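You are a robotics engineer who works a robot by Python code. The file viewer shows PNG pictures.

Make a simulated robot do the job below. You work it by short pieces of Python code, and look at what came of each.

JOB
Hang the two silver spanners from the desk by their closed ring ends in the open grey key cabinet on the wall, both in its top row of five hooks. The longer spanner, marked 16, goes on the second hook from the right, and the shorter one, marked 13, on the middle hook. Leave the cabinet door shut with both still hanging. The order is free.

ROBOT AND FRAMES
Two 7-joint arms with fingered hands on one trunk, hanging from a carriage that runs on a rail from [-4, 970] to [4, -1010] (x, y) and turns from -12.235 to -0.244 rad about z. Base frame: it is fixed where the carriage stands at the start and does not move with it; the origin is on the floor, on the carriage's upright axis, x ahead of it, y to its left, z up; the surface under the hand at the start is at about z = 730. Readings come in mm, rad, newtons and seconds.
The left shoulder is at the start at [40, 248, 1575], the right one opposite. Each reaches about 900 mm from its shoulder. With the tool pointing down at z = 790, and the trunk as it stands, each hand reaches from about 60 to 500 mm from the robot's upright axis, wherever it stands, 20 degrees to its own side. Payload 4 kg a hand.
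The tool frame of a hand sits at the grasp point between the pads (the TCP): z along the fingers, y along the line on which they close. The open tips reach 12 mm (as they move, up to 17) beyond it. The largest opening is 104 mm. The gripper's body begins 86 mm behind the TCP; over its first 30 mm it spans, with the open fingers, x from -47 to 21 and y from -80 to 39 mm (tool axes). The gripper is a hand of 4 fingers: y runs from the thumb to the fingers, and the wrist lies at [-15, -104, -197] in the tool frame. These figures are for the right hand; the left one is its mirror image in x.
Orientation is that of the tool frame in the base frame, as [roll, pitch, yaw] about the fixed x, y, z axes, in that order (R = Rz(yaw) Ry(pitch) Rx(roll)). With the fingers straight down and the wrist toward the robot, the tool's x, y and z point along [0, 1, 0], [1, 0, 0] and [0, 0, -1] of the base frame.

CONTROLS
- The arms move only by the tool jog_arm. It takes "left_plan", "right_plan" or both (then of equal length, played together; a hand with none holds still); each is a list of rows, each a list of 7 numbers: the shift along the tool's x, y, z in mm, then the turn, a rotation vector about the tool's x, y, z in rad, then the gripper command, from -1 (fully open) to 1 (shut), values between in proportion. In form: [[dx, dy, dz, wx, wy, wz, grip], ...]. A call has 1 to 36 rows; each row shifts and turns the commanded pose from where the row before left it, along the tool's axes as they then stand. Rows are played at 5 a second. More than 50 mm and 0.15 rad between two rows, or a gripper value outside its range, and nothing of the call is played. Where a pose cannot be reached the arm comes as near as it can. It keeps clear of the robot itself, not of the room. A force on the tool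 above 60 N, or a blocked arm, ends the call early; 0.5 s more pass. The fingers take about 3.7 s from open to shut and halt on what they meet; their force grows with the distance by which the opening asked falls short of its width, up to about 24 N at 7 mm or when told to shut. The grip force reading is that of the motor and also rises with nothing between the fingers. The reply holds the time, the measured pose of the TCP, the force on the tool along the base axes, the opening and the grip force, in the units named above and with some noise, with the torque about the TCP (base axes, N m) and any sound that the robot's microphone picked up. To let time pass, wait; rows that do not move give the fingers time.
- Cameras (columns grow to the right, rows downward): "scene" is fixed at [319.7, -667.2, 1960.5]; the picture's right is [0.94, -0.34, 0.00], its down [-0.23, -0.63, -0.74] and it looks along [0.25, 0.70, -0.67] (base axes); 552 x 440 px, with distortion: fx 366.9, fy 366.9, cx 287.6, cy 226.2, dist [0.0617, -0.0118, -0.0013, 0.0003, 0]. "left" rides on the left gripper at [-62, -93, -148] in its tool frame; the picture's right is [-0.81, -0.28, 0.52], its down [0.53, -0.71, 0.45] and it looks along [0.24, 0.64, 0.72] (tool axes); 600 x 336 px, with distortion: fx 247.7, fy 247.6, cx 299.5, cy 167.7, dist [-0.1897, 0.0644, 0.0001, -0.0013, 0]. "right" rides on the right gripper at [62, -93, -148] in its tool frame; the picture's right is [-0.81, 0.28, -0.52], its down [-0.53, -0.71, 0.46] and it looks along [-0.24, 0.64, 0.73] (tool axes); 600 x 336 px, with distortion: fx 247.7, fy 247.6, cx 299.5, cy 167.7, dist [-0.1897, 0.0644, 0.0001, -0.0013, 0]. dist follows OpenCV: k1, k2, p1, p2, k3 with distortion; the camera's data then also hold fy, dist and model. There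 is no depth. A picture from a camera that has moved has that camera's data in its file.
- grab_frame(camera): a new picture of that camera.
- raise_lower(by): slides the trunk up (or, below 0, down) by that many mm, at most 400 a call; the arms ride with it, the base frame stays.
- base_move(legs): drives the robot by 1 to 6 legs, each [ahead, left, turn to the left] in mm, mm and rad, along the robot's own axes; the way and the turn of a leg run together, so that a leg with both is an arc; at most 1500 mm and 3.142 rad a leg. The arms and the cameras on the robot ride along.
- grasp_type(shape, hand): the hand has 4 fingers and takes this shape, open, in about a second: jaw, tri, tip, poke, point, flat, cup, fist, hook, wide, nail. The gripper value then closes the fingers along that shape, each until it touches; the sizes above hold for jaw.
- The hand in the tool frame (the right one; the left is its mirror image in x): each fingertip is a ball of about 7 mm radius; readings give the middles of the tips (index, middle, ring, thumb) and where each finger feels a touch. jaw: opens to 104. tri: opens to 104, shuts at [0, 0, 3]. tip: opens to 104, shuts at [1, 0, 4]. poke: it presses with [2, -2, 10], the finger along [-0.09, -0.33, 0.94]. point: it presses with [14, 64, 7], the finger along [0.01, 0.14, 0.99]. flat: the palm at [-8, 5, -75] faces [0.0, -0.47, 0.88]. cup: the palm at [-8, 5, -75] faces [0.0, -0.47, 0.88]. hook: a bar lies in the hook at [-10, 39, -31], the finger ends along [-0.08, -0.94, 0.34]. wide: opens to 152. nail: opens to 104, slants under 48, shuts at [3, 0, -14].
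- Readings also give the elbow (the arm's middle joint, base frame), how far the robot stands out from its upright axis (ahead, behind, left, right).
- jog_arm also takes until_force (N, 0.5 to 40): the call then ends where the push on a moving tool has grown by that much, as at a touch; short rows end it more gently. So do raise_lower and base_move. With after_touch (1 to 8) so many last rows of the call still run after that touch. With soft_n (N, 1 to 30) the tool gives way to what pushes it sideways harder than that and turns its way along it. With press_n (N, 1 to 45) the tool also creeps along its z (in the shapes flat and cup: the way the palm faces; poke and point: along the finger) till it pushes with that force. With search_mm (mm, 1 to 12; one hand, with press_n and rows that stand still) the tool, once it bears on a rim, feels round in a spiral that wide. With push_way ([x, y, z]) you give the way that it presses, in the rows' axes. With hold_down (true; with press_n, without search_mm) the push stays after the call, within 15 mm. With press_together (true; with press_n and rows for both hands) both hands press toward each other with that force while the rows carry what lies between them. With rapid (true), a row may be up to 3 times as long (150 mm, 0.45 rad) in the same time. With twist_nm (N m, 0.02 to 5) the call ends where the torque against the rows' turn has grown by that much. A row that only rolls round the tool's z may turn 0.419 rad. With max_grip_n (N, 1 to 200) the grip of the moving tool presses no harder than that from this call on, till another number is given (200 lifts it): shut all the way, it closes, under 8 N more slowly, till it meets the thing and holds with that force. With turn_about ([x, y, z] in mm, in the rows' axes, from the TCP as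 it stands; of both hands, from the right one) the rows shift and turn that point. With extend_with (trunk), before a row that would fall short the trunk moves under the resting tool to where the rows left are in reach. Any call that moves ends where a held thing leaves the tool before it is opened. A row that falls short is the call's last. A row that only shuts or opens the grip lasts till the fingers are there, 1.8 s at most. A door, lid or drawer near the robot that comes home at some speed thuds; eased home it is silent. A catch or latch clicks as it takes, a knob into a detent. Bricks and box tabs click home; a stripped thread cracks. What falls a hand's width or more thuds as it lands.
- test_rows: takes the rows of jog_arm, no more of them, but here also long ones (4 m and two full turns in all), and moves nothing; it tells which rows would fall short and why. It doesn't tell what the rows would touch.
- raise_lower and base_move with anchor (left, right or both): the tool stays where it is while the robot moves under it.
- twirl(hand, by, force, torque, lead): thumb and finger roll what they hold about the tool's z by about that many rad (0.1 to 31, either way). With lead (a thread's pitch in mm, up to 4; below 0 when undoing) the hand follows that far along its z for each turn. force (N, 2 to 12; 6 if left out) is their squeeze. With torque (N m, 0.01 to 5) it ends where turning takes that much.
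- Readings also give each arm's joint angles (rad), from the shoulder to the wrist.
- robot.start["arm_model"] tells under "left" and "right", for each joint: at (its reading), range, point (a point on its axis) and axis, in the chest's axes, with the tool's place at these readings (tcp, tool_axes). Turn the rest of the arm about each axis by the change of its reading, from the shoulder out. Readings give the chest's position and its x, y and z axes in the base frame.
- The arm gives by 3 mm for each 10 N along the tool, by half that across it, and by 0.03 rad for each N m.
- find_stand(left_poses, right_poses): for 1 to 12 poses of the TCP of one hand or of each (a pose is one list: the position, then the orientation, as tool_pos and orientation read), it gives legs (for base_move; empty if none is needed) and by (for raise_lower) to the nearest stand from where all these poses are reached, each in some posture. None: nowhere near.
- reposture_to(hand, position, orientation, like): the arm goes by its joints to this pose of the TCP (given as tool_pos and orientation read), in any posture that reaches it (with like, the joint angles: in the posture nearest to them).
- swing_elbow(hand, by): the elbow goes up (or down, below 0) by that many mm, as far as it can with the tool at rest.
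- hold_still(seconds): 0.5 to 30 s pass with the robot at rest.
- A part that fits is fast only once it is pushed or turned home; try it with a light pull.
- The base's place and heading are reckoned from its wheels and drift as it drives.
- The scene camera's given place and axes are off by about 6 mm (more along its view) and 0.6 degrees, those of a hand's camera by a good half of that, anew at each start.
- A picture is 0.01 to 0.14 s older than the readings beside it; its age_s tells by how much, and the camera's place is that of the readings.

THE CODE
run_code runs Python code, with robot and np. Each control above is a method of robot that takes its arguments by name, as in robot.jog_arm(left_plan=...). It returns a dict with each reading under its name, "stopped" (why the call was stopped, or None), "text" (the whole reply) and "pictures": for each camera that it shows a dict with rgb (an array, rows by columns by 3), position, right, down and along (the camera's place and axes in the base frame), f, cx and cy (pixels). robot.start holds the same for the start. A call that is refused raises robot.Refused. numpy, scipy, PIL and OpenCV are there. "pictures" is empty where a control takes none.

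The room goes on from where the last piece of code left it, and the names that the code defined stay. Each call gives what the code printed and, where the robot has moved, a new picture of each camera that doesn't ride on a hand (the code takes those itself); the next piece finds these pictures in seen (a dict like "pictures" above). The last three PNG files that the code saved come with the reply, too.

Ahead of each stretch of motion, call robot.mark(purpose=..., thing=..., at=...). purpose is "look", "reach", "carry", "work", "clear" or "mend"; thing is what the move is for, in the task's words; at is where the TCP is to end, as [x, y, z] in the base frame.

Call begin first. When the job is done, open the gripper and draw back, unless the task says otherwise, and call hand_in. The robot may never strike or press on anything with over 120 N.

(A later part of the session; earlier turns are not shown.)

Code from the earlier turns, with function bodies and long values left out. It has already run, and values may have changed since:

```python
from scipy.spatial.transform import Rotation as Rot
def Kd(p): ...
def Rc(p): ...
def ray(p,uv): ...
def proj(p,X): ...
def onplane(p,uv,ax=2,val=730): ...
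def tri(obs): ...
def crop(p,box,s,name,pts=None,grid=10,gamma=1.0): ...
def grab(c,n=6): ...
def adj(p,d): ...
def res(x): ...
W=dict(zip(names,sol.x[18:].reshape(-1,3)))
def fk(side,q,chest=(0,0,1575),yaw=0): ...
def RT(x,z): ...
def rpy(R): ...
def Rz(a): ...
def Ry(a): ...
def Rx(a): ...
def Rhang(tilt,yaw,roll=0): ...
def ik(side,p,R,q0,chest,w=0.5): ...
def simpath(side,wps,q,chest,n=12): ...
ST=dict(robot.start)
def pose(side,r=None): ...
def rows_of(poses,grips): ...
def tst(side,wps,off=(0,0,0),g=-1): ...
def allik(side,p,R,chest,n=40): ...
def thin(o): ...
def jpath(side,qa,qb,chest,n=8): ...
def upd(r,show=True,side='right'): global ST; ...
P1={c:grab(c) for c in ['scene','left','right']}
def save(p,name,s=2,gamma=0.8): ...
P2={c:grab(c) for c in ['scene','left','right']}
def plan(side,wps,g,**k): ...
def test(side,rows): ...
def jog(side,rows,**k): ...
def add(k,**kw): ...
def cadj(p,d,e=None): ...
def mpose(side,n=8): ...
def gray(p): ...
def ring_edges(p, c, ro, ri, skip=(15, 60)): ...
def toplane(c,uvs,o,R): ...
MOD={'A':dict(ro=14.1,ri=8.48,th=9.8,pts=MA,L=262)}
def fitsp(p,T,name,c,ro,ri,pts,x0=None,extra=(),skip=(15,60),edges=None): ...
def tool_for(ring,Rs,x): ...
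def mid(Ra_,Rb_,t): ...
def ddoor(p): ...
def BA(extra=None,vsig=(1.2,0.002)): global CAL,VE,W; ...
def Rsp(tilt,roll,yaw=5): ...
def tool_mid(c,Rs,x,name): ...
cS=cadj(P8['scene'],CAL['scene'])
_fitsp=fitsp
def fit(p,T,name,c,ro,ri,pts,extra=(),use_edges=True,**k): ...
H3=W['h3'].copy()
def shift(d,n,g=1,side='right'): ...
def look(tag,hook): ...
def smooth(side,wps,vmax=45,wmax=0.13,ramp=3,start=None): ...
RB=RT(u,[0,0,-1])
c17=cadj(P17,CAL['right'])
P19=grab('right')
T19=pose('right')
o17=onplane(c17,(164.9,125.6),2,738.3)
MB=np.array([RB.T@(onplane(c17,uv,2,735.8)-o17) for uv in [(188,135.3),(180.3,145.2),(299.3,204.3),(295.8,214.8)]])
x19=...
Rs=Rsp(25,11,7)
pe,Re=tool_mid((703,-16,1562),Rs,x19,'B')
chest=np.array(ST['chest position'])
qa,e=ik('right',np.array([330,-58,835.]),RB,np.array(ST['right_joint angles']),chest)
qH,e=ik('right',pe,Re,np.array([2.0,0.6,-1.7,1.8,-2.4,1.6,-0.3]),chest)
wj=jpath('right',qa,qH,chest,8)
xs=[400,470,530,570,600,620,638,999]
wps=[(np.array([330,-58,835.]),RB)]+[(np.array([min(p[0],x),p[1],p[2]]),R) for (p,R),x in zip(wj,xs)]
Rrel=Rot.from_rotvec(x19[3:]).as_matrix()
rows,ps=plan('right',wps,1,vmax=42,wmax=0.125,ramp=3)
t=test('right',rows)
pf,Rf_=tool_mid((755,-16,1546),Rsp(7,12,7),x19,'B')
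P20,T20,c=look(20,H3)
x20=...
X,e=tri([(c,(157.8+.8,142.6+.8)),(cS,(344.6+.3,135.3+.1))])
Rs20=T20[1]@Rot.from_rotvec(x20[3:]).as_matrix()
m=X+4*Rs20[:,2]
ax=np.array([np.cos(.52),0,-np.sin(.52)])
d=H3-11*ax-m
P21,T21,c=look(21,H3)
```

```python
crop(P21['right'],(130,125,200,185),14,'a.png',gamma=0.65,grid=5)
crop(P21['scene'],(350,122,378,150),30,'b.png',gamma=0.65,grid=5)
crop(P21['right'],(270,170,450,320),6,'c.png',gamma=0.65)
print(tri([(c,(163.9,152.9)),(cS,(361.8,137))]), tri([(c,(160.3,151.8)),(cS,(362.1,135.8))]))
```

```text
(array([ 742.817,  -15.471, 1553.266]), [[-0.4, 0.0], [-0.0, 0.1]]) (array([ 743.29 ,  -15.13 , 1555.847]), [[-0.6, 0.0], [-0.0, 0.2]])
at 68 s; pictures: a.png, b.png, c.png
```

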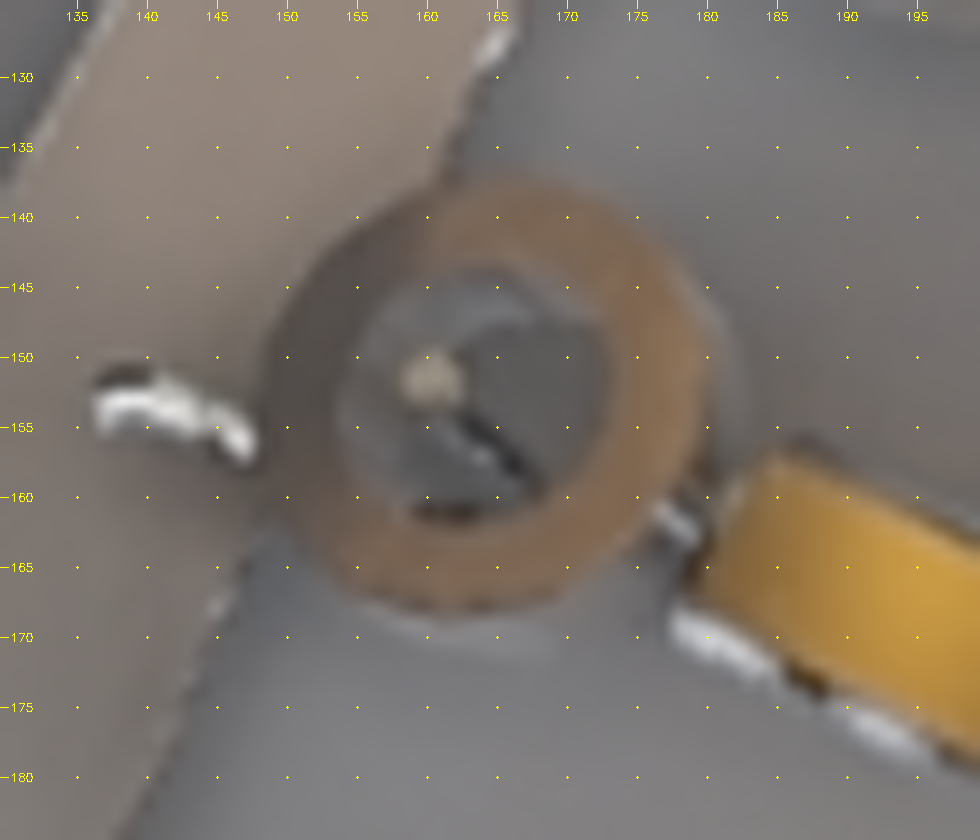

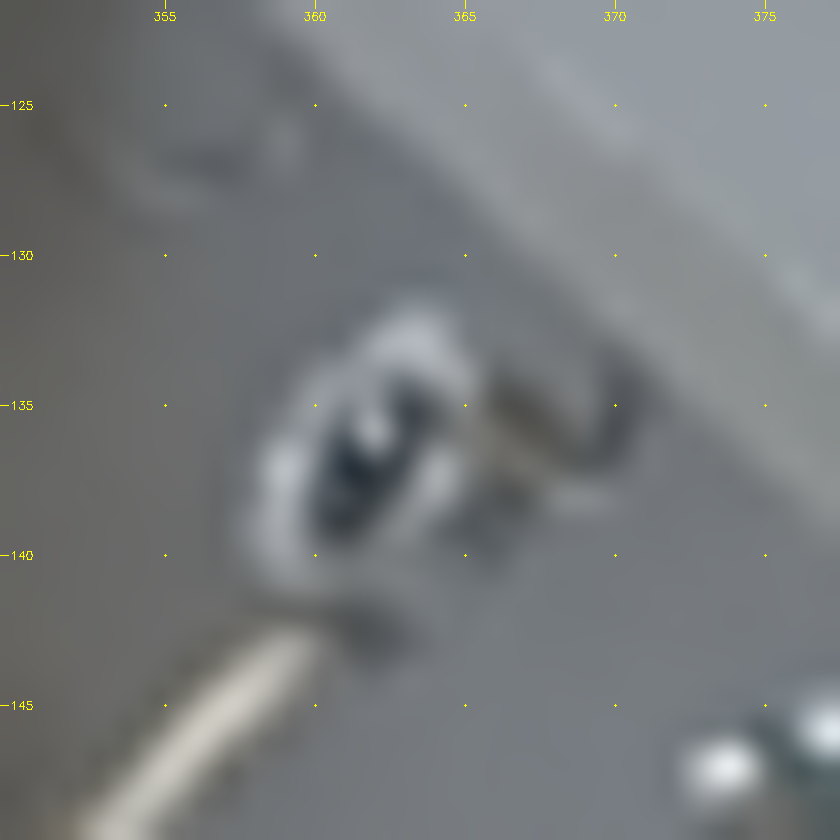

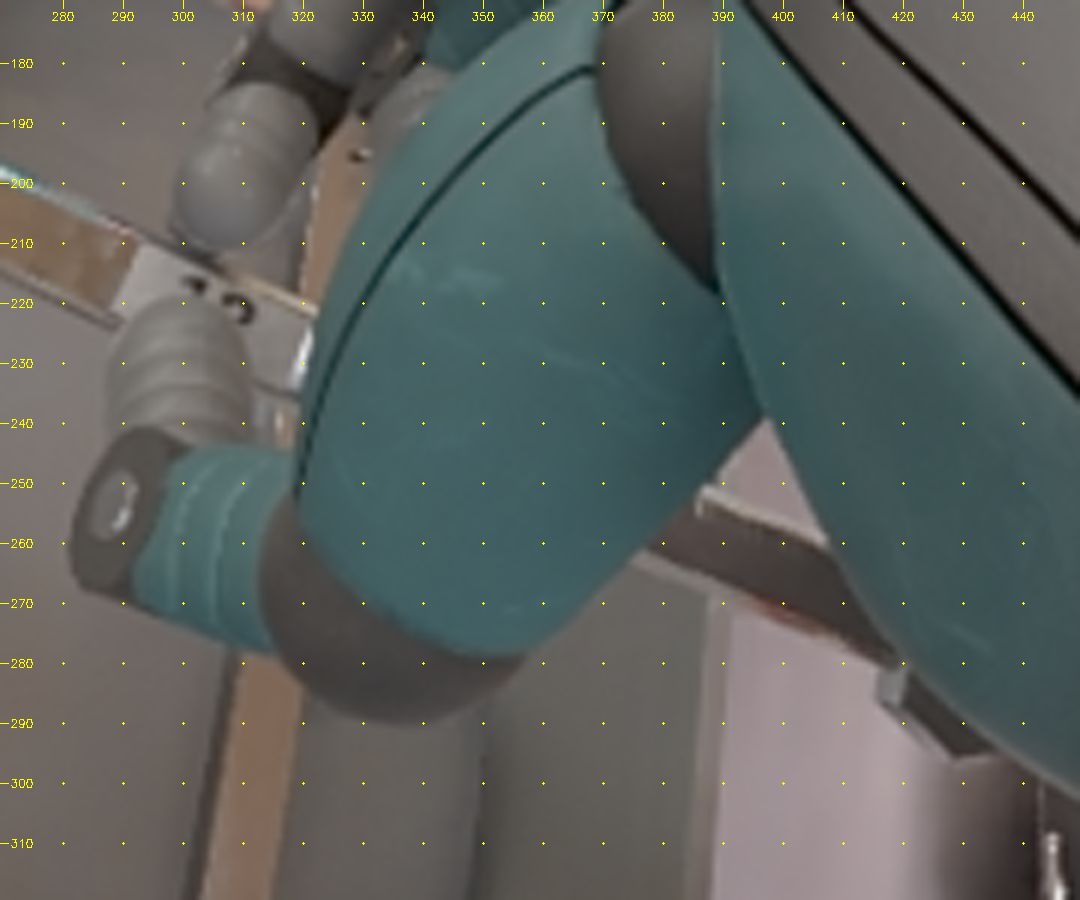

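```python
O=np.array([(148.2,154),(150.5,146),(156,140),(165,137.2),(174,140),(179,146.5),(180,153),(177.5,160),(171.5,166),(162,168.5),(154,166),(149.5,160.5)])
I=np.array([(153.7,153.5),(156,147),(164.5,143.5),(171,146),(173.5,152),(171,158.5),(163,162),(156,159.5)])
x21=_fitsp(P21['right'],T21,'B',None,None,None,[(185.5,156.7),(178.7,167),(293,210.3),(288,221.7)],x0=np.array([108,-7,15,*np.radians([-28,-14,0])]),extra=[(cS,(0,0,0),(361.8,137))],edges=(O,I))
Rrel=Rot.from_rotvec(x21[3:]).as_matrix(); Rs21=T21[1]@Rrel; m=T21[0]+T21[1]@x21[:3]+4*Rs21[:,2]
print(m,Rs21[:,0],Rs21[:,2])
Rse=Rsp(7,11.5,-14)
wps=[tool_mid(m+[5.5,0,-2.5],Rs21,x21,'B'),tool_mid(m+[8,0.3,-4],mid(Rs21,Rse,.5),x21,'B'),tool_mid(m+[9.5,0.8,-5.5],Rse,x21,'B')]
print(wps[-1],np.degrees(Rot.from_matrix(Rse@Rs21.T).magnitude()))
rows,ps=plan('right',wps,1,vmax=7,wmax=0.06,ramp=3); t=test('right',rows); print(len(rows),t)
for p,R in ps: print([(p+R@(x21[:3]+Rrel@np.array([-l,0,4]))).round(1) for l in (0,100,210,232)],round(ddoor(p+R@[-15,-104,-197])))
```

```text
ring in tool [107.2  -2.7  17.4] rot deg [-23.7 -12.   -1.1] cost 7.6 label at [-3.  -4.2 -3.6] ring base [ 745.9  -16.8 1552.7]
[ 749.267  -17.545 1550.565] [ 0.496 -0.197  0.846] [ 0.83  -0.178 -0.528]
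(array([ 747.637,    1.407, 1438.745]), array([[-0.087,  0.17 ,  0.982],
       [-0.21 , -0.966,  0.149],
       [ 0.974, -0.193,  0.12 ]])) 22.909024225981483
11 every row is in reach
right fingertips at the last pose, as now bent (base frame): [[735.0, -9.0, 1440.0], [690.0, -4.0, 1425.0], [684.0, 1.0, 1408.0], [732.0, 13.0, 1443.0]]
[array([ 749.3,  -17.5, 1550.6]), array([ 699.7,    2.2, 1466. ]), array([ 645.1,   23.8, 1373. ]), array([ 634.2,   28.2, 1354.3])] 100
[array([ 751.2,  -17.5, 1549.7]), array([ 701.6,    2.2, 1465.1]), array([ 647.1,   23.8, 1372.1]), array([ 636.2,   28.2, 1353.5])] 99
[array([ 755. ,  -17.5, 1548. ]), array([ 705.4,    2.2, 1463.4]), array([ 650.9,   23.8, 1370.3]), array([ 640. ,   28.2, 1351.7])] 98
[array([ 758.4,  -17.5, 1546.5]), array([ 710.9,    2.2, 1460.7]), array([ 658.7,   24. , 1366.4]), array([ 648.3,   28.3, 1347.5])] 97
[array([ 758.6,  -17.5, 1546.4]), array([ 715.8,    2.4, 1458.2]), array([ 668.7,   24.2, 1361.3]), array([ 659.2,   28.6, 1341.9])] 95
[array([ 757.8,  -17.4, 1546.6]), array([ 719.9,    2.5, 1456.2]), array([ 678.2,   24.4, 1356.8]), array([ 669.8,   28.8, 1336.9])] 93
[array([ 757.2,  -17.3, 1546.6]), array([ 724.3,    2.7, 1454.3]), array([ 688.1,   24.6, 1352.8]), array([ 680.8,   29. , 1332.5])] 91
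[array([ 757.6,  -17.2, 1546.3]), array([ 729.7,    2.8, 1452.4]), array([ 699.1,   24.7, 1349.1]), array([ 692.9,   29.1, 1328.4])] 89
[array([ 758.1,  -17. , 1546. ]), array([ 735.3,    2.9, 1450.6]), array([ 710.3,   24.8, 1345.8]), array([ 705.3,   29.1, 1324.8])] 86
[array([ 758.4,  -16.9, 1545.5]), array([ 740.9,    3. , 1449.1]), array([ 721.7,   24.8, 1343. ]), array([ 717.8,   29.2, 1321.8])] 83
[array([ 758.7,  -16.8, 1545.2]), array([ 744.7,    3. , 1448.2]), array([ 729.3,   24.8, 1341.5]), array([ 726.3,   29.2, 1320.1])] 81
[array([ 758.8,  -16.7, 1545.1]), array([ 746.6,    3. , 1447.8]), array([ 733.2,   24.8, 1340.8]), array([ 730.5,   29.2, 1319.4])] 80
at 68 s; pictures: scene
```

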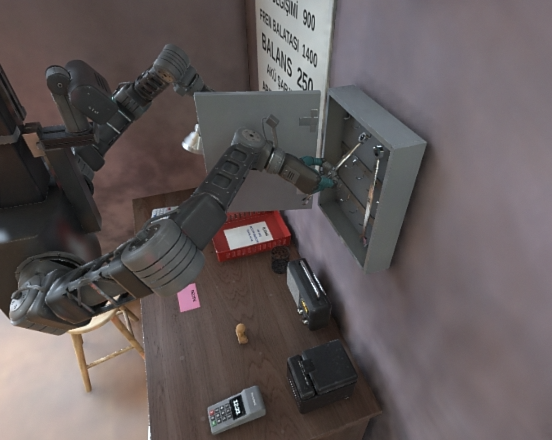

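```python
r=jog('right',shift([6,0,-3],2),until_force=2.5)
P22,T22,c=look(22,H3)
crop(P22['right'],(130,120,200,185),12,'b.png',gamma=0.65,grid=5)
```

```text
stopped None | pos [702.6, -2.0, 1454.4] rpy [-2.368, -1.19, -0.619] F [0.2, 0.4, -1.1] T [0.01, -0.01, 0.02] w 5.2 gf 9.2
  q [2.232, 0.475, -1.939, 1.578, -2.187, 1.461, 0.037] elbow [284.8, -211.3, 1515.2] chest [-2.1, 160.6, 1336.7] tips [[3.9, 8.2, -14.2], [-8.3, -1.5, -59.1], [-24.3, -4.8, -66.4], [2.3, -15.7, -13.0]]
   right_touch [[-0.8, 2.1, -8.8], None, None, [-0.6, -9.1, -5.8]]
   right joints allow a turn about the tool's z of [3.316, -1.047]
hook px [[159.356 150.94 ]] [[362.19  135.856]]
at 69 s; pictures: scene, a.png, c.png, b.png
```

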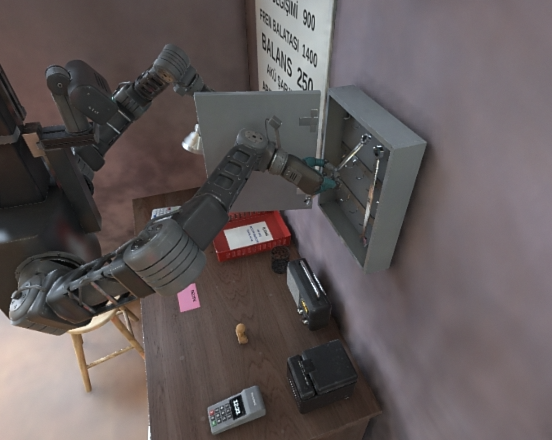

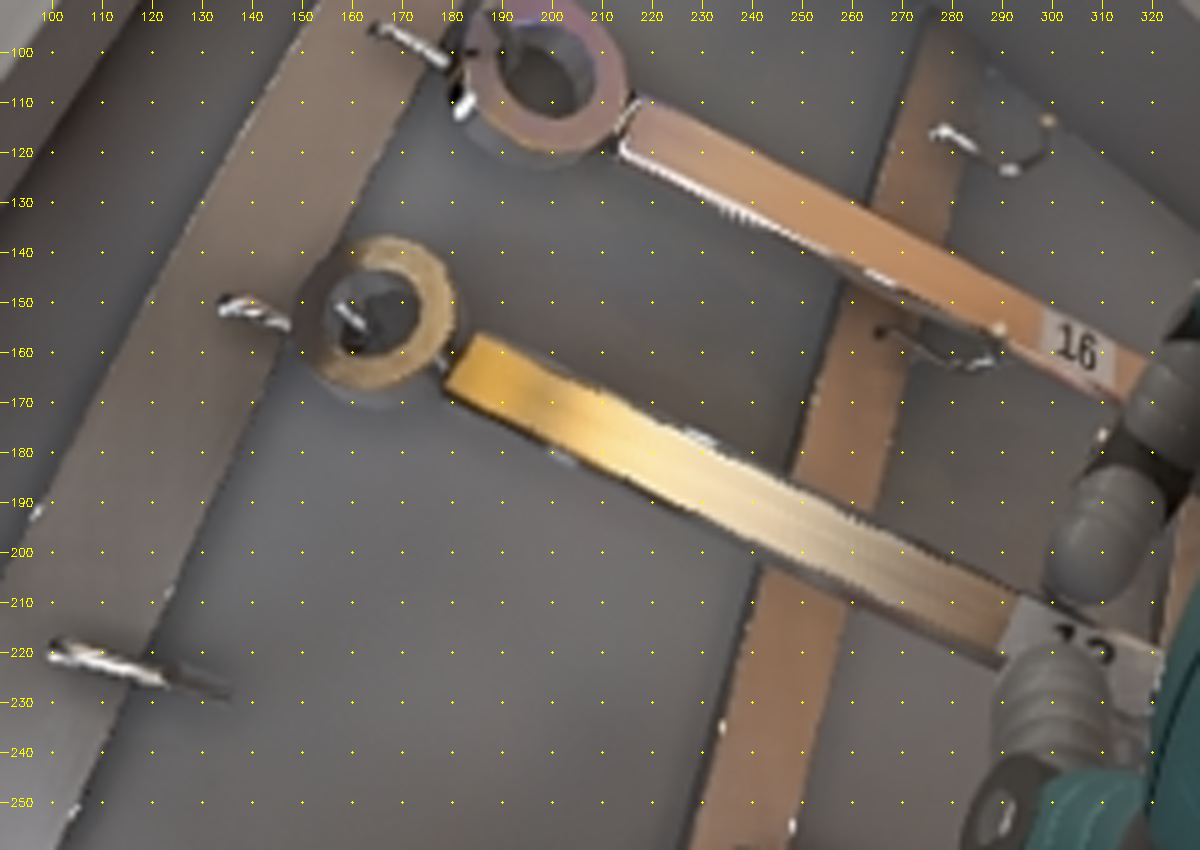

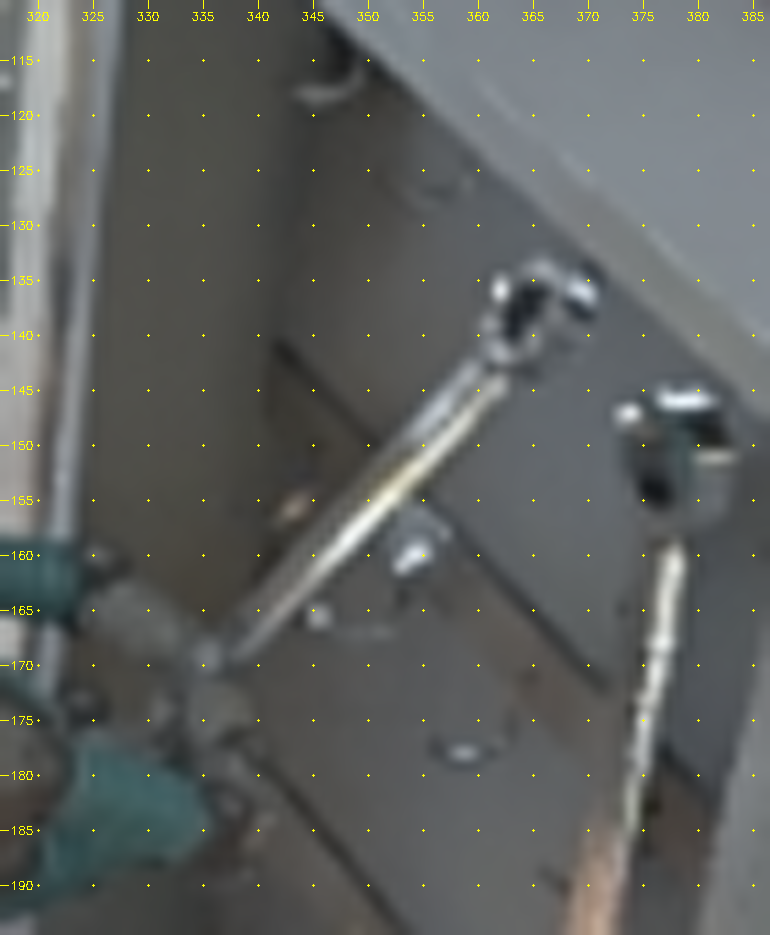

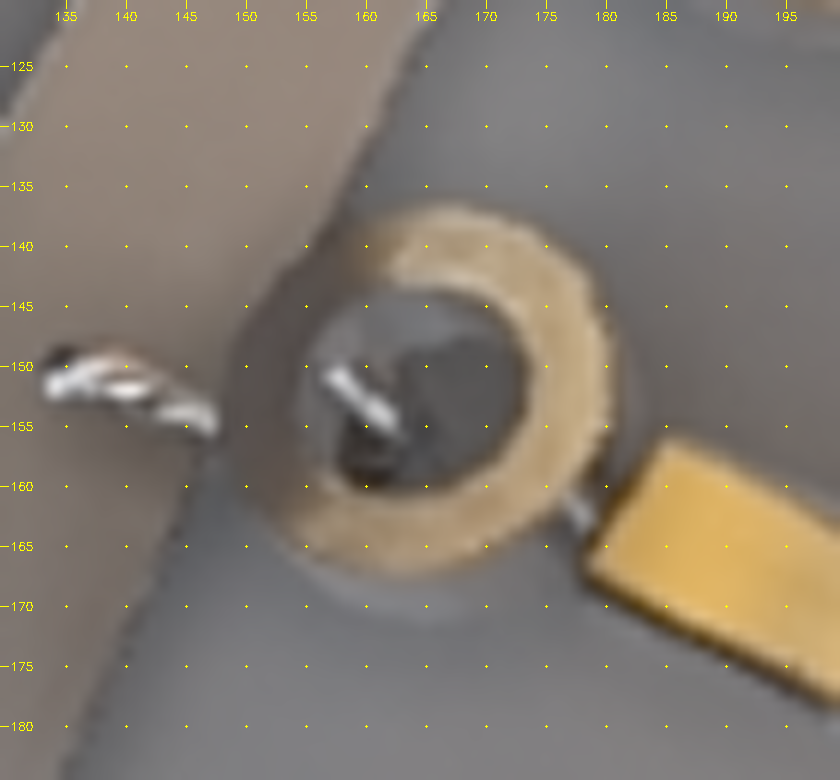

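```python
p0,Rn=T22; piv=np.array([751.8,-17.3,1548.3])
dR=Rot.from_matrix(Rsp(6,12,-14)@Rs21.T).as_rotvec(); print(np.degrees(dR))
assert np.linalg.norm(dR)<0.47
ts=np.cumsum([.5,1,1,1,1,1,1,.8,.5]); ts/=ts[-1]
ps=[(p0,Rn)]
for t in ts:
    D=Rot.from_rotvec(dR*t).as_matrix(); ps.append((piv+t*np.array([3.8,1.0,-3.2])+D@(p0-piv),D@Rn))
rows=rows_of(ps,[1]*len(ts)); t=test('right',rows); print(t,ddoor(ps[-1][0]+ps[-1][1]@[-15,-104,-197]))
assert t.startswith('every')
r=jog('right',rows,until_force=3)
P23,T23,c=look(23,H3)
crop(P23['scene'],(325,120,400,270),7,'c.png',gamma=0.8)
```

```text
[ -0.166 -23.78   -2.328]
every row is in reach
right fingertips at the last pose, as now bent (base frame): [[737.0, -9.0, 1440.0], [692.0, -3.0, 1424.0], [687.0, 3.0, 1407.0], [733.0, 14.0, 1443.0]] 80.47367930796074
stopped None | pos [749.5, 2.3, 1440.6] rpy [-0.96, -1.32, -2.017] F [0.3, 1.5, -1.1] T [0.0, -0.06, 0.0] w 5.6 gf 8.8
  q [2.11, 0.384, -2.086, 1.511, -2.642, 1.414, 0.482] elbow [311.3, -184.7, 1482.4] chest [-2.2, 160.6, 1336.2] tips [[2.9, 8.5, -13.8], [-8.3, -1.5, -59.1], [-24.3, -4.8, -66.4], [2.0, -14.4, -14.7]]
   right_touch [[-0.2, 3.9, -7.2], None, None, [-1.8, -8.4, -7.0]]
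   right joints allow a turn about the tool's z of [4.712, -0.698]
hook px [[147.48  143.734]] [[362.19  135.856]]
at 72 s; pictures: scene, a.png, c.png
```

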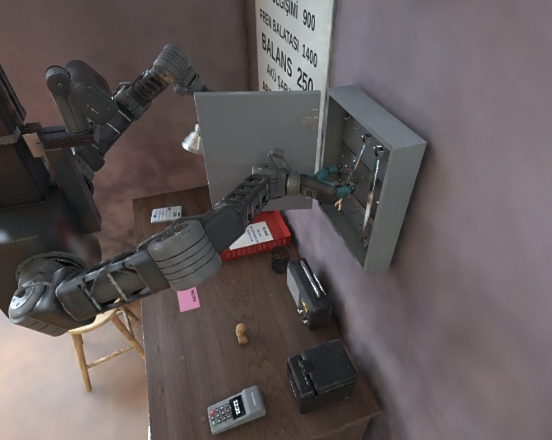

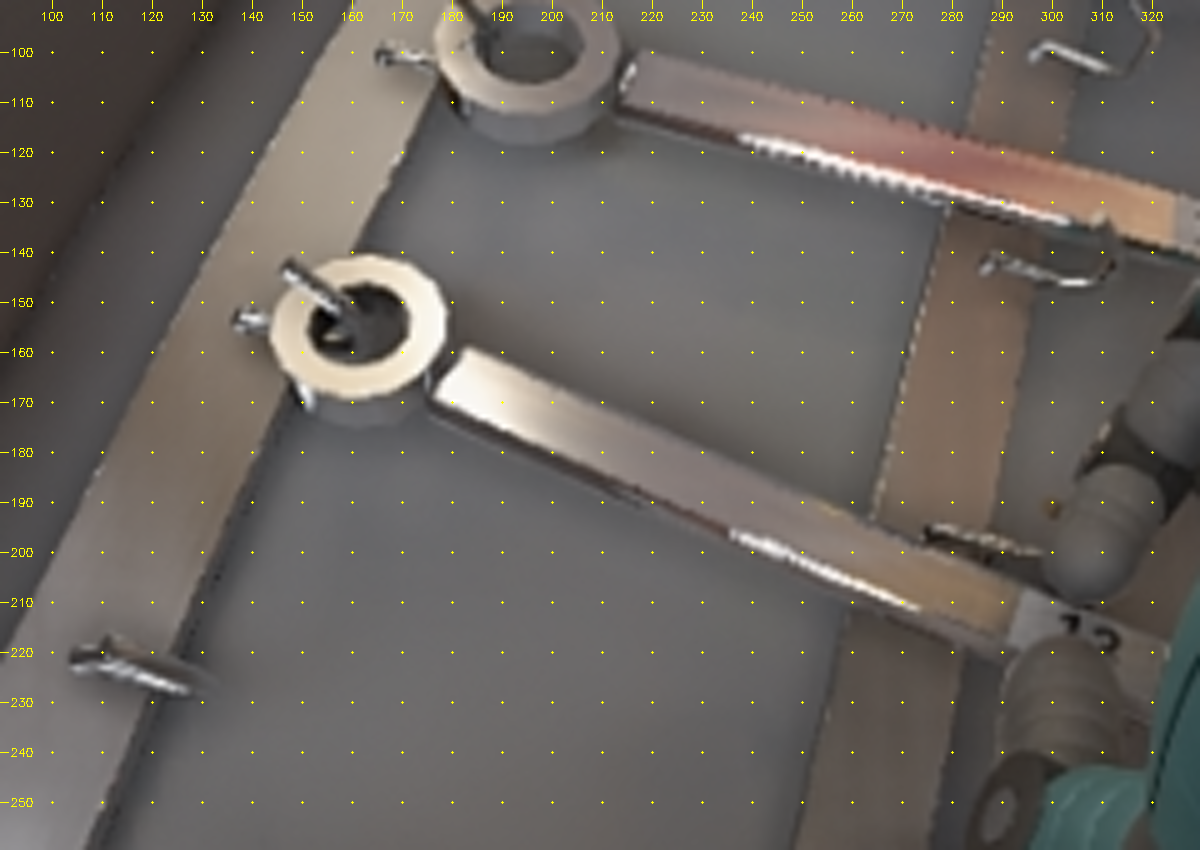

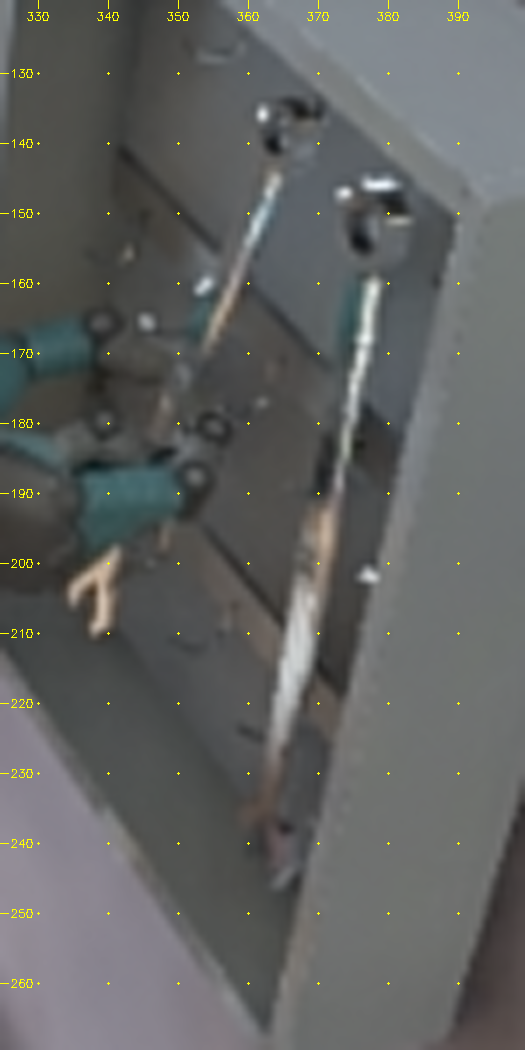

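```python
robot.mark(purpose='clear',thing='shorter spanner marked 13',at=[660,-10,1435])
r=jog('right',shift([0.5,0,-1],1,0.8)+shift([0,1,-1.5],1,0.72)+shift([-0.5,1,-2],1,0.64)+shift([-1,0,-2],1,0.55)+shift([-1,0,-2],1,0.48)+shift([0,0,0],1,0.48))
P24,T24,c=look(24,H3)
crop(P24['scene'],(325,120,400,270),7,'c.png',gamma=0.8); save(P24['right'],'b.png')
```

```text
stopped None | pos [746.7, 5.5, 1431.4] rpy [-0.966, -1.319, -2.013] F [0.1, 0.1, 0.3] T [0.0, 0.04, 0.02] w 26.6 gf 0.1
  q [2.101, 0.38, -2.087, 1.525, -2.649, 1.428, 0.496] elbow [311.0, -183.4, 1481.8] chest [-2.0, 160.6, 1336.2] tips [[1.6, 20.8, -13.6], [-8.1, -4.7, -47.4], [-25.5, -7.1, -56.1], [2.4, -21.3, -15.6]]
   right joints allow a turn about the tool's z of [4.712, -0.698]
hook px [[137.529 138.623]] [[362.19  135.856]]
at 73 s; pictures: scene, a.png, c.png, b.png
```

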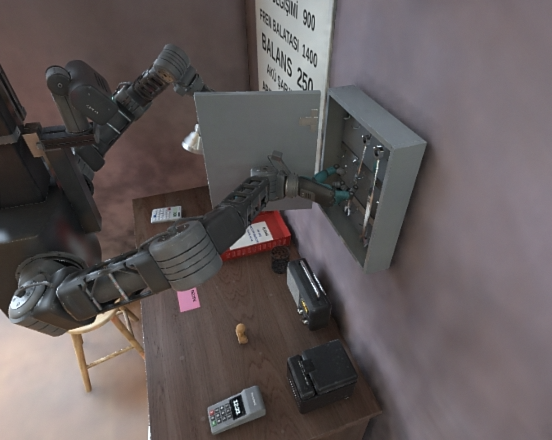

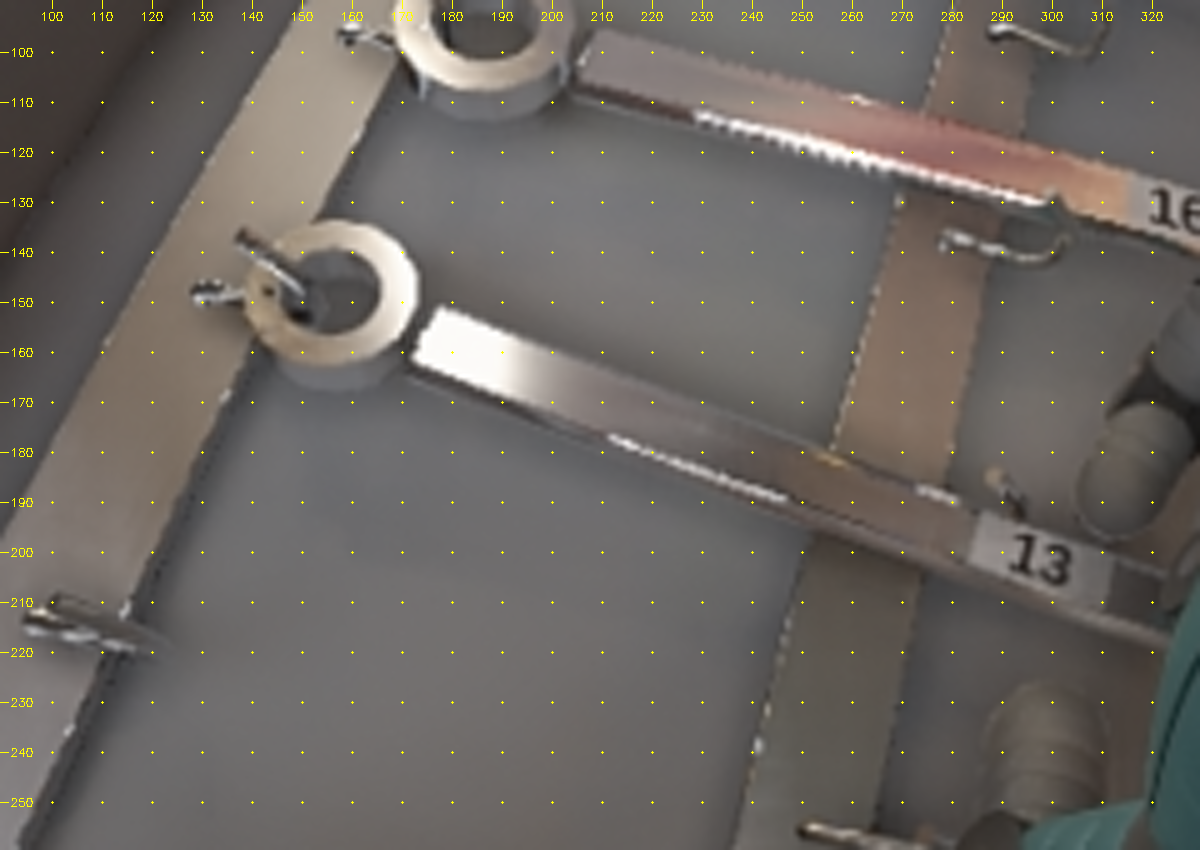

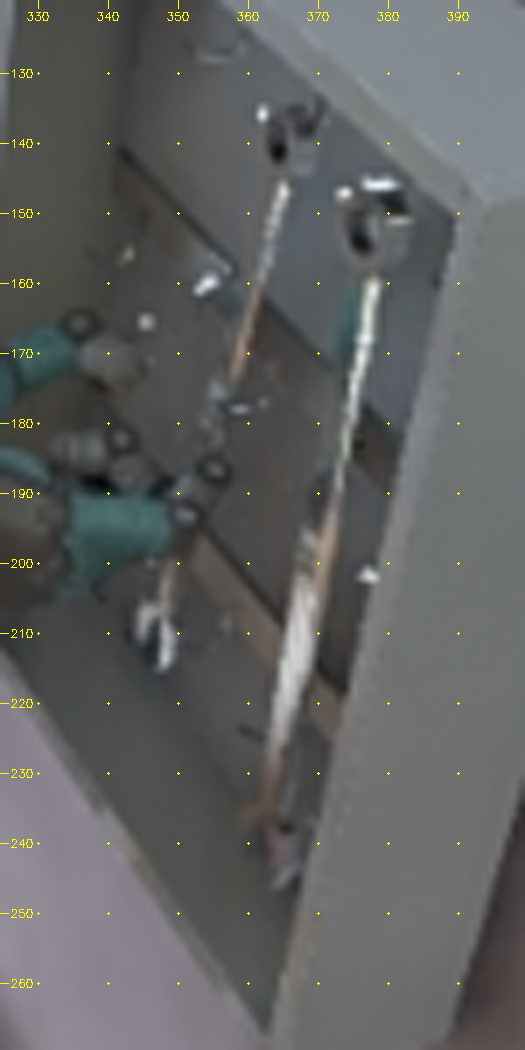

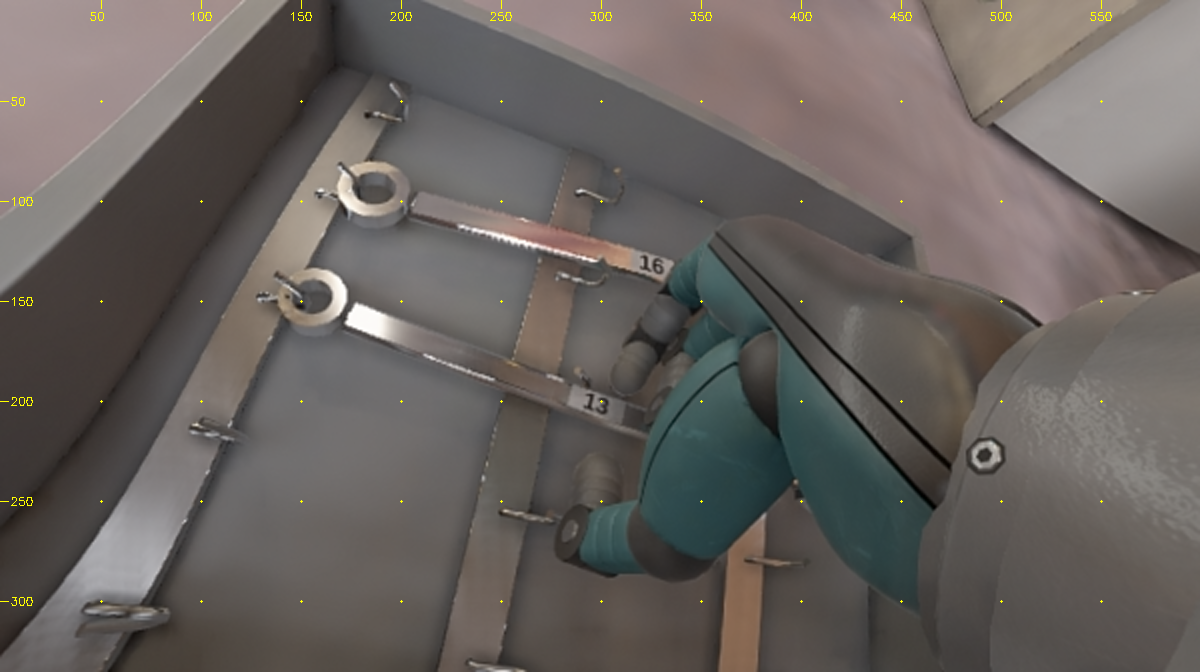

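```python
p0,Rn=pose('right')
wpsR=[(p0+[-75,-12,-3],Rn),(np.array([610,-250,1370.]),Rn)]
rowsR,psR=plan('right',wpsR,[0.48,0.48,0.48,0,-0.5],vmax=42,ramp=4); print(len(rowsR),test('right',rowsR))
print([p.round().tolist() for p,R in psR],[round(ddoor(p+R@[-15,-104,-197])) for p,R in psR])
PL=grab('left'); cl=cadj(PL,CAL['left']); cl1=cadj(P1['left'],CAL['left'])
print('knob',tri([(cl,(503,146)),(cl1,(478,233))]),tri([(cl,(548,130)),(cl1,(495.5,227))]),'outer bottom corner',tri([(cl,(533.5,245)),(cl1,(499,271.5)),(cadj(P1['right'],CAL['right']),(102,244))]))
print(W['doorBin_f'],W['doorBin_h'],W['TLf'],W['TRf'],np.abs(PL['rgb']-P2['left']['rgb'])[100:180,480:570].mean())
HG=np.array([702,135.])
def door_pose(th,r=185,z=1355,gap=0):
    a=np.radians(th); u=np.array([-np.sin(a),-np.cos(a),0]); n=np.array([np.cos(a),-np.sin(a),0])
    psi=np.radians(np.interp(th,[0,105],[-28,-90])); R=RT([0,0,-1],[np.cos(psi),np.sin(psi),0])
    tips=np.array([[-6,7,4],[11,7,4],[0,-8,3.]]); reach=max((R@t)@n for t in tips)+7.3
    return np.array([*HG,z])+u*r-n*(reach+gap),R
pa,Ra_=door_pose(105,gap=20); print(pa,Ra_)
wl=[(pa,Ra_)]+[door_pose(t) for t in np.linspace(105,-1,12)]
print(tst('left',wl,g=1))
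simpath('left',[pose('left')]+wl[::3],np.array(ST['left_joint angles']),np.array(ST['chest position']))
```

```text
12 right hand would fall short: row 9, 10, 11 (row 9: joint 3, 5 at its end (1 is at the shoulder); short by 11.0 mm and 0.017 rad; another posture of the arm reaches the last pose; with extend_with the robot looks for a place from which the rows are in reach)
right fingertips at the last pose, as now bent (base frame): [[600.0, -275.0, 1367.0], [564.0, -253.0, 1357.0], [557.0, -248.0, 1340.0], [592.0, -234.0, 1375.0]]
[[747.0, 6.0, 1431.0], [737.0, 5.0, 1431.0], [718.0, 4.0, 1431.0], [690.0, -1.0, 1430.0], [658.0, -18.0, 1426.0], [639.0, -50.0, 1418.0], [627.0, -85.0, 1409.0], [619.0, -121.0, 1401.0], [614.0, -158.0, 1392.0], [612.0, -195.0, 1383.0], [610.0, -222.0, 1377.0], [610.0, -241.0, 1372.0], [610.0, -250.0, 1370.0]] [76, 79, 85, 97, 122, 158, 195, 231, 268, 304, 331, 349, 358]
knob (array([ 461.132,  222.759, 1395.408]), [[-1.0, -0.2], [0.4, 0.2]]) (array([ 455.617,  198.169, 1396.314]), [[-2.9, -0.6], [1.0, 0.5]]) outer bottom corner (array([ 410.511,  205.181, 1244.891]), [[0.6, 1.3], [0.1, -0.3], [0.2, -0.3]])
[ 406.997  194.8   1254.098] [ 694.02   118.431 1254.773] [ 720.039  133.22  1610.878] [ 722.095 -164.266 1610.959] 3.5833414
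[ 531.655  214.05  1355.   ] [[ 0.  1.  0.]
 [ 0.  0. -1.]
 [-1.  0.  0.]]
left hand would fall short: row 8, 9, 10, 11, 12, 13 (row 8: the arm would meet the other arm; short by 31.0 mm and 0.105 rad; another posture of the arm reaches the last pose; with extend_with the robot looks for a place from which the rows are in reach)
left fingertips at the last pose, as now bent (base frame): [[720.0, 1.0, 1361.0], [722.0, 1.0, 1344.0], [719.0, 4.0, 1327.0], [665.0, -102.0, 1355.0]]
[ 532.  214. 1355.] q [ 1.06  1.04 -0.98  2.1   1.24 -0.25  1.75] err 0.0 elbow [ 208.  676. 1260.] wrist [ 427.  411. 1340.]
[ 517.  132. 1355.] q [ 0.79  0.62 -0.75  2.23  0.4  -0.75  2.22] err 0.0 elbow [ 250.  581. 1159.] wrist [ 375.  305. 1340.]
[ 541.   44. 1355.] q [ 0.82  0.18 -0.91  2.07 -0.18 -1.14  2.37] err 0.0 elbow [ 288.  443. 1130.] wrist [ 355.  167. 1340.]
[ 604.  -22. 1355.] q [ 0.94 -0.15 -0.99  1.63 -0.53 -1.29  2.53] err 0.0 elbow [ 303.  334. 1163.] wrist [ 390.   41. 1340.]
[ 691.  -50. 1355.] q [ 1.28 -0.38 -1.14  0.96 -0.49 -1.37  2.88] err 0.0 elbow [ 320.  262. 1266.] wrist [ 468.  -50. 1340.]
at 73 s; pictures: scene
```

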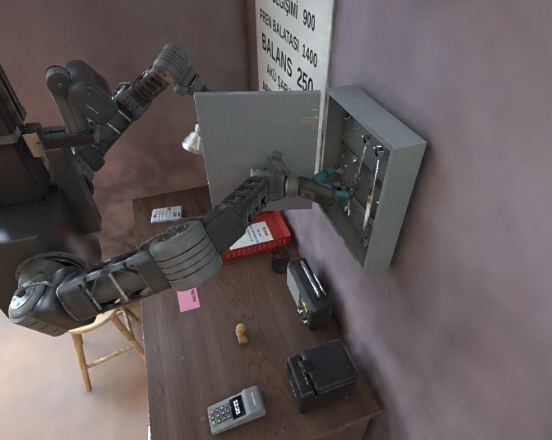

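```python
pp=np.array([590,-320,1330.])
wpsR=[(p0+[-75,-10,-3],Rn),(pp,Rsp(12,25,5))]
rowsR,psR=plan('right',wpsR,[0.48,0.48,0.48,-0.2,-1,-1],vmax=42,ramp=4); t=test('right',rowsR); print(len(rowsR),t)
print([p.round().tolist() for p,R in psR],[round(ddoor(p+R@[-15,-104,-197])) for p,R in psR])
assert t.startswith('every') and min(ddoor(p+R@[-15,-104,-197]) for p,R in psR)>70
robot.mark(purpose='clear',thing='shorter spanner marked 13',at=pp.tolist())
r=jog('right',rowsR)
P25={c:grab(c) for c in ['scene','right','left']}
crop(P25['scene'],(300,75,440,285),5,'a.png',gamma=0.75); save(P25['left'],'b.png')
pa,Ra_=door_pose(105,z=1330,gap=20)
rowsL,psL=plan('left',[(pa,Ra_)],1,vmax=25,wmax=0.115,ramp=3); print(len(rowsL),test('left',rowsL))
knob=np.array([461,223,1396.])
for p,R in psL: print(p.round(),[round(ddoor(p+R@np.array(o))) for o in [(0,0,10),(-62,-93,-148),(0,-50,5),(-24,50,0)]],[round(np.linalg.norm(p+R@np.array(o)-knob)) for o in [(0,-55,3),(0,-45,-40),(-62,-93,-148)]])
print(tst('left',[(pa,Ra_)]+[door_pose(t,z=1330) for t in np.linspace(105,-2,12)],g=1))
```

```text
14 every row is in reach
right fingertips at the last pose, as now bent (base frame): [[579.0, -344.0, 1326.0], [542.0, -323.0, 1333.0], [530.0, -315.0, 1320.0], [575.0, -306.0, 1344.0]]
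[[747.0, 6.0, 1431.0], [737.0, 5.0, 1431.0], [718.0, 4.0, 1431.0], [689.0, 0.0, 1430.0], [655.0, -16.0, 1425.0], [633.0, -47.0, 1415.0], [619.0, -81.0, 1405.0], [609.0, -117.0, 1393.0], [602.0, -154.0, 1382.0], [597.0, -190.0, 1371.0], [593.0, -227.0, 1359.0], [591.0, -264.0, 1347.0], [590.0, -292.0, 1339.0], [590.0, -311.0, 1333.0], [590.0, -320.0, 1330.0]] [76, 79, 85, 96, 121, 156, 194, 231, 269, 307, 344, 382, 410, 429, 438]
stopped None | pos [590.7, -320.6, 1331.6] rpy [-1.911, -1.094, -1.094] F [-0.5, -1.2, 0.4] T [0.0, 0.03, 0.02] w 103.2 gf 0.1
  q [2.311, 1.545, -2.159, 2.101, -2.539, 1.112, -0.079] elbow [73.3, -408.4, 1345.9] chest [-0.9, 160.8, 1337.2] tips [[0.2, 58.8, 2.4], [-8.4, -4.4, -47.0], [-25.5, -7.1, -56.1], [-0.7, -60.2, 2.6]]
   right joints allow a turn about the tool's z of [5.236, -0.349]
16 every row is in reach
left fingertips at the last pose, as now bent (base frame): [[589.0, 212.0, 1336.0], [590.0, 211.0, 1319.0], [591.0, 215.0, 1302.0], [472.0, 213.0, 1330.0]]
[ 489.  366. 1418.] [187, 110, 175, 177] [147, 157, 199]
[ 490.  362. 1416.] [183, 111, 171, 173] [142, 154, 200]
[ 492.  354. 1411.] [176, 115, 163, 166] [134, 147, 200]
[ 496.  343. 1405.] [164, 121, 153, 157] [121, 138, 199]
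[ 499.  332. 1398.] [153, 128, 142, 148] [109, 129, 198]
[ 502.  321. 1392.] [143, 135, 132, 139] [98, 120, 196]
[ 505.  311. 1386.] [133, 142, 122, 131] [88, 112, 193]
[ 508.  300. 1380.] [122, 150, 113, 123] [78, 103, 190]
[ 510.  290. 1374.] [112, 157, 103, 116] [70, 96, 185]
[ 513.  280. 1368.] [103, 163, 93, 109] [62, 88, 180]
[ 516.  269. 1362.] [93, 168, 84, 101] [57, 82, 174]
[ 519.  259. 1356.] [83, 172, 74, 94] [53, 77, 167]
[ 522.  248. 1350.] [73, 174, 64, 87] [53, 73, 160]
[ 525.  237. 1343.] [63, 175, 54, 80] [55, 71, 153]
[ 528.  226. 1337.] [52, 174, 44, 72] [61, 73, 147]
[ 531.  218. 1332.] [45, 172, 37, 67] [66, 75, 143]
[ 532.  214. 1330.] [42, 171, 34, 64] [69, 77, 141]
every row is in reach
left fingertips at the last pose, as now bent (base frame): [[724.0, 0.0, 1336.0], [725.0, 1.0, 1319.0], [722.0, 4.0, 1302.0], [668.0, -102.0, 1330.0]]
at 76 s; pictures: scene, a.png, b.png
```

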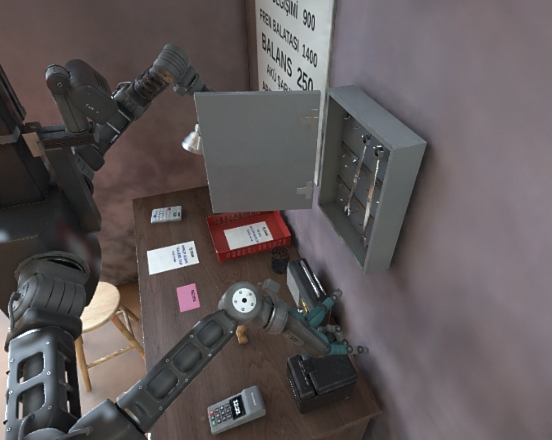

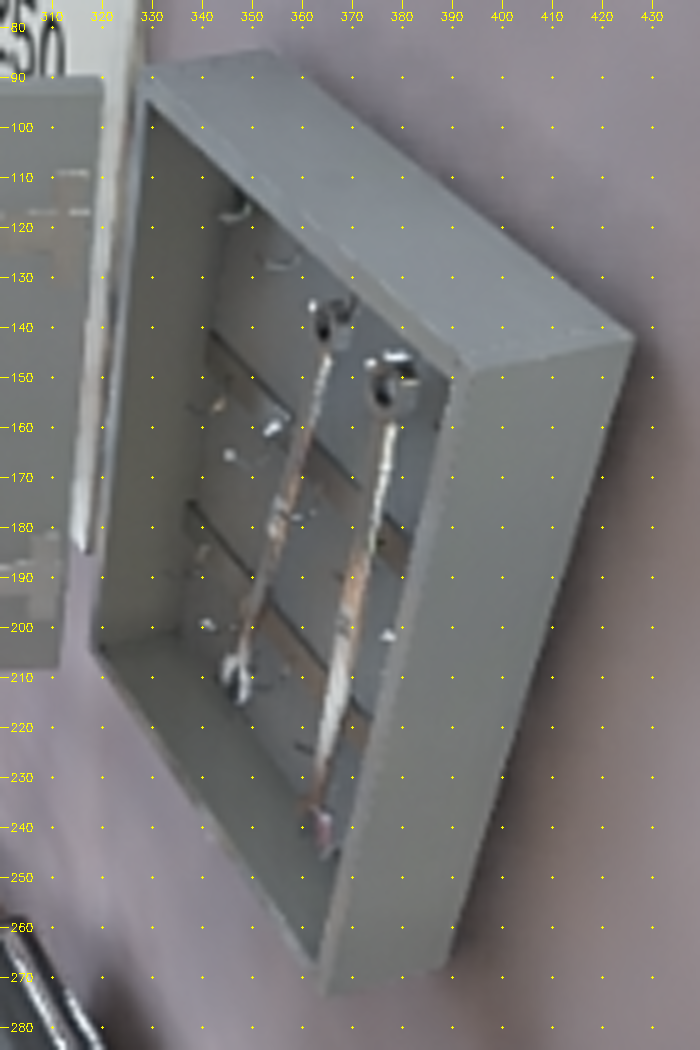

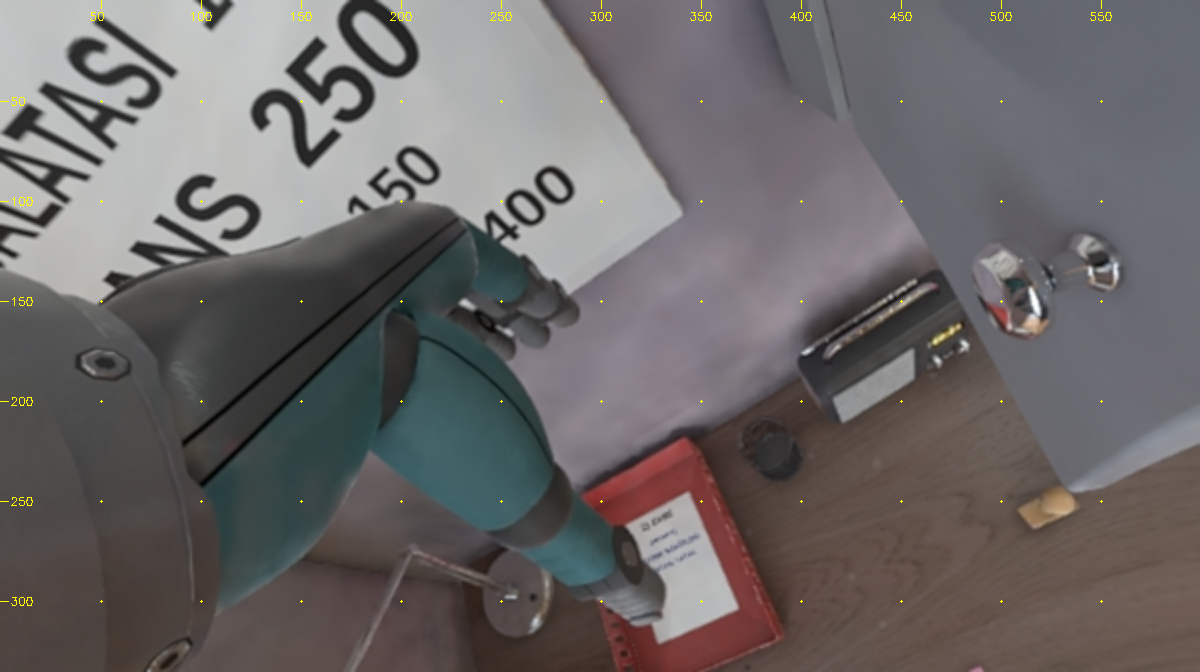

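```python
robot.mark(purpose='reach',thing='cabinet door',at=pa.tolist())
r=jog('left',rowsL)
assert r['stopped'] is None and np.linalg.norm(pose('left')[0]-pa)<6
wl=[door_pose(t,z=1330) for t in np.linspace(105,8,12)]
rows,ps=plan('left',wl,1,vmax=15,wmax=0.08,ramp=5); t=test('left',rows); print(len(rows),t)
assert t.startswith('every')
robot.mark(purpose='work',thing='cabinet door',at=door_pose(0,z=1330)[0].tolist())
r=jog('left',rows)
P26={c:grab(c) for c in ['scene','left']}
crop(P26['scene'],(270,75,440,300),5,'a.png',gamma=0.75); save(P26['left'],'b.png')
```

```text
stopped None | pos [530.3, 216.1, 1329.6] rpy [1.024, 1.568, -0.547] F [0.0, -1.1, -0.5] T [0.01, 0.01, -0.01] w 0.0 gf 0.0
  q [1.021, 1.066, -1.014, 2.114, 1.19, -0.185, 1.759] elbow [202.0, 677.3, 1257.4] chest [-1.7, 162.0, 1337.3] tips [[-6.2, 4.4, 4.4], [10.6, 5.4, 3.5], [26.7, 5.0, 0.1], [0.3, -10.5, 2.2]]
   left joints allow a turn about the tool's z of [6.283, -2.793]
27 every row is in reach
left fingertips at the last pose, as now bent (base frame): [[669.0, -46.0, 1336.0], [669.0, -45.0, 1319.0], [666.0, -43.0, 1303.0], [660.0, -58.0, 1330.0]]
stopped None | pos [664.4, -47.3, 1330.2] rpy [-0.835, 1.57, -1.409] F [0.0, 0.3, -0.3] T [0.0, 0.03, 0.0] w 0.0 gf 3.2
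  q [1.293, -0.23, -1.311, 1.192, -0.349, -1.429, 2.953] elbow [340.1, 304.5, 1260.5] chest [-1.6, 161.8, 1337.7] tips [[-6.2, 4.4, 4.4], [10.9, 2.1, 2.6], [26.7, 3.8, -0.2], [-0.3, -6.6, 3.7]]
   left joints allow a turn about the tool's z of [4.189, -0.698]
   heard click
at 86 s; pictures: scene, a.png, b.png
```

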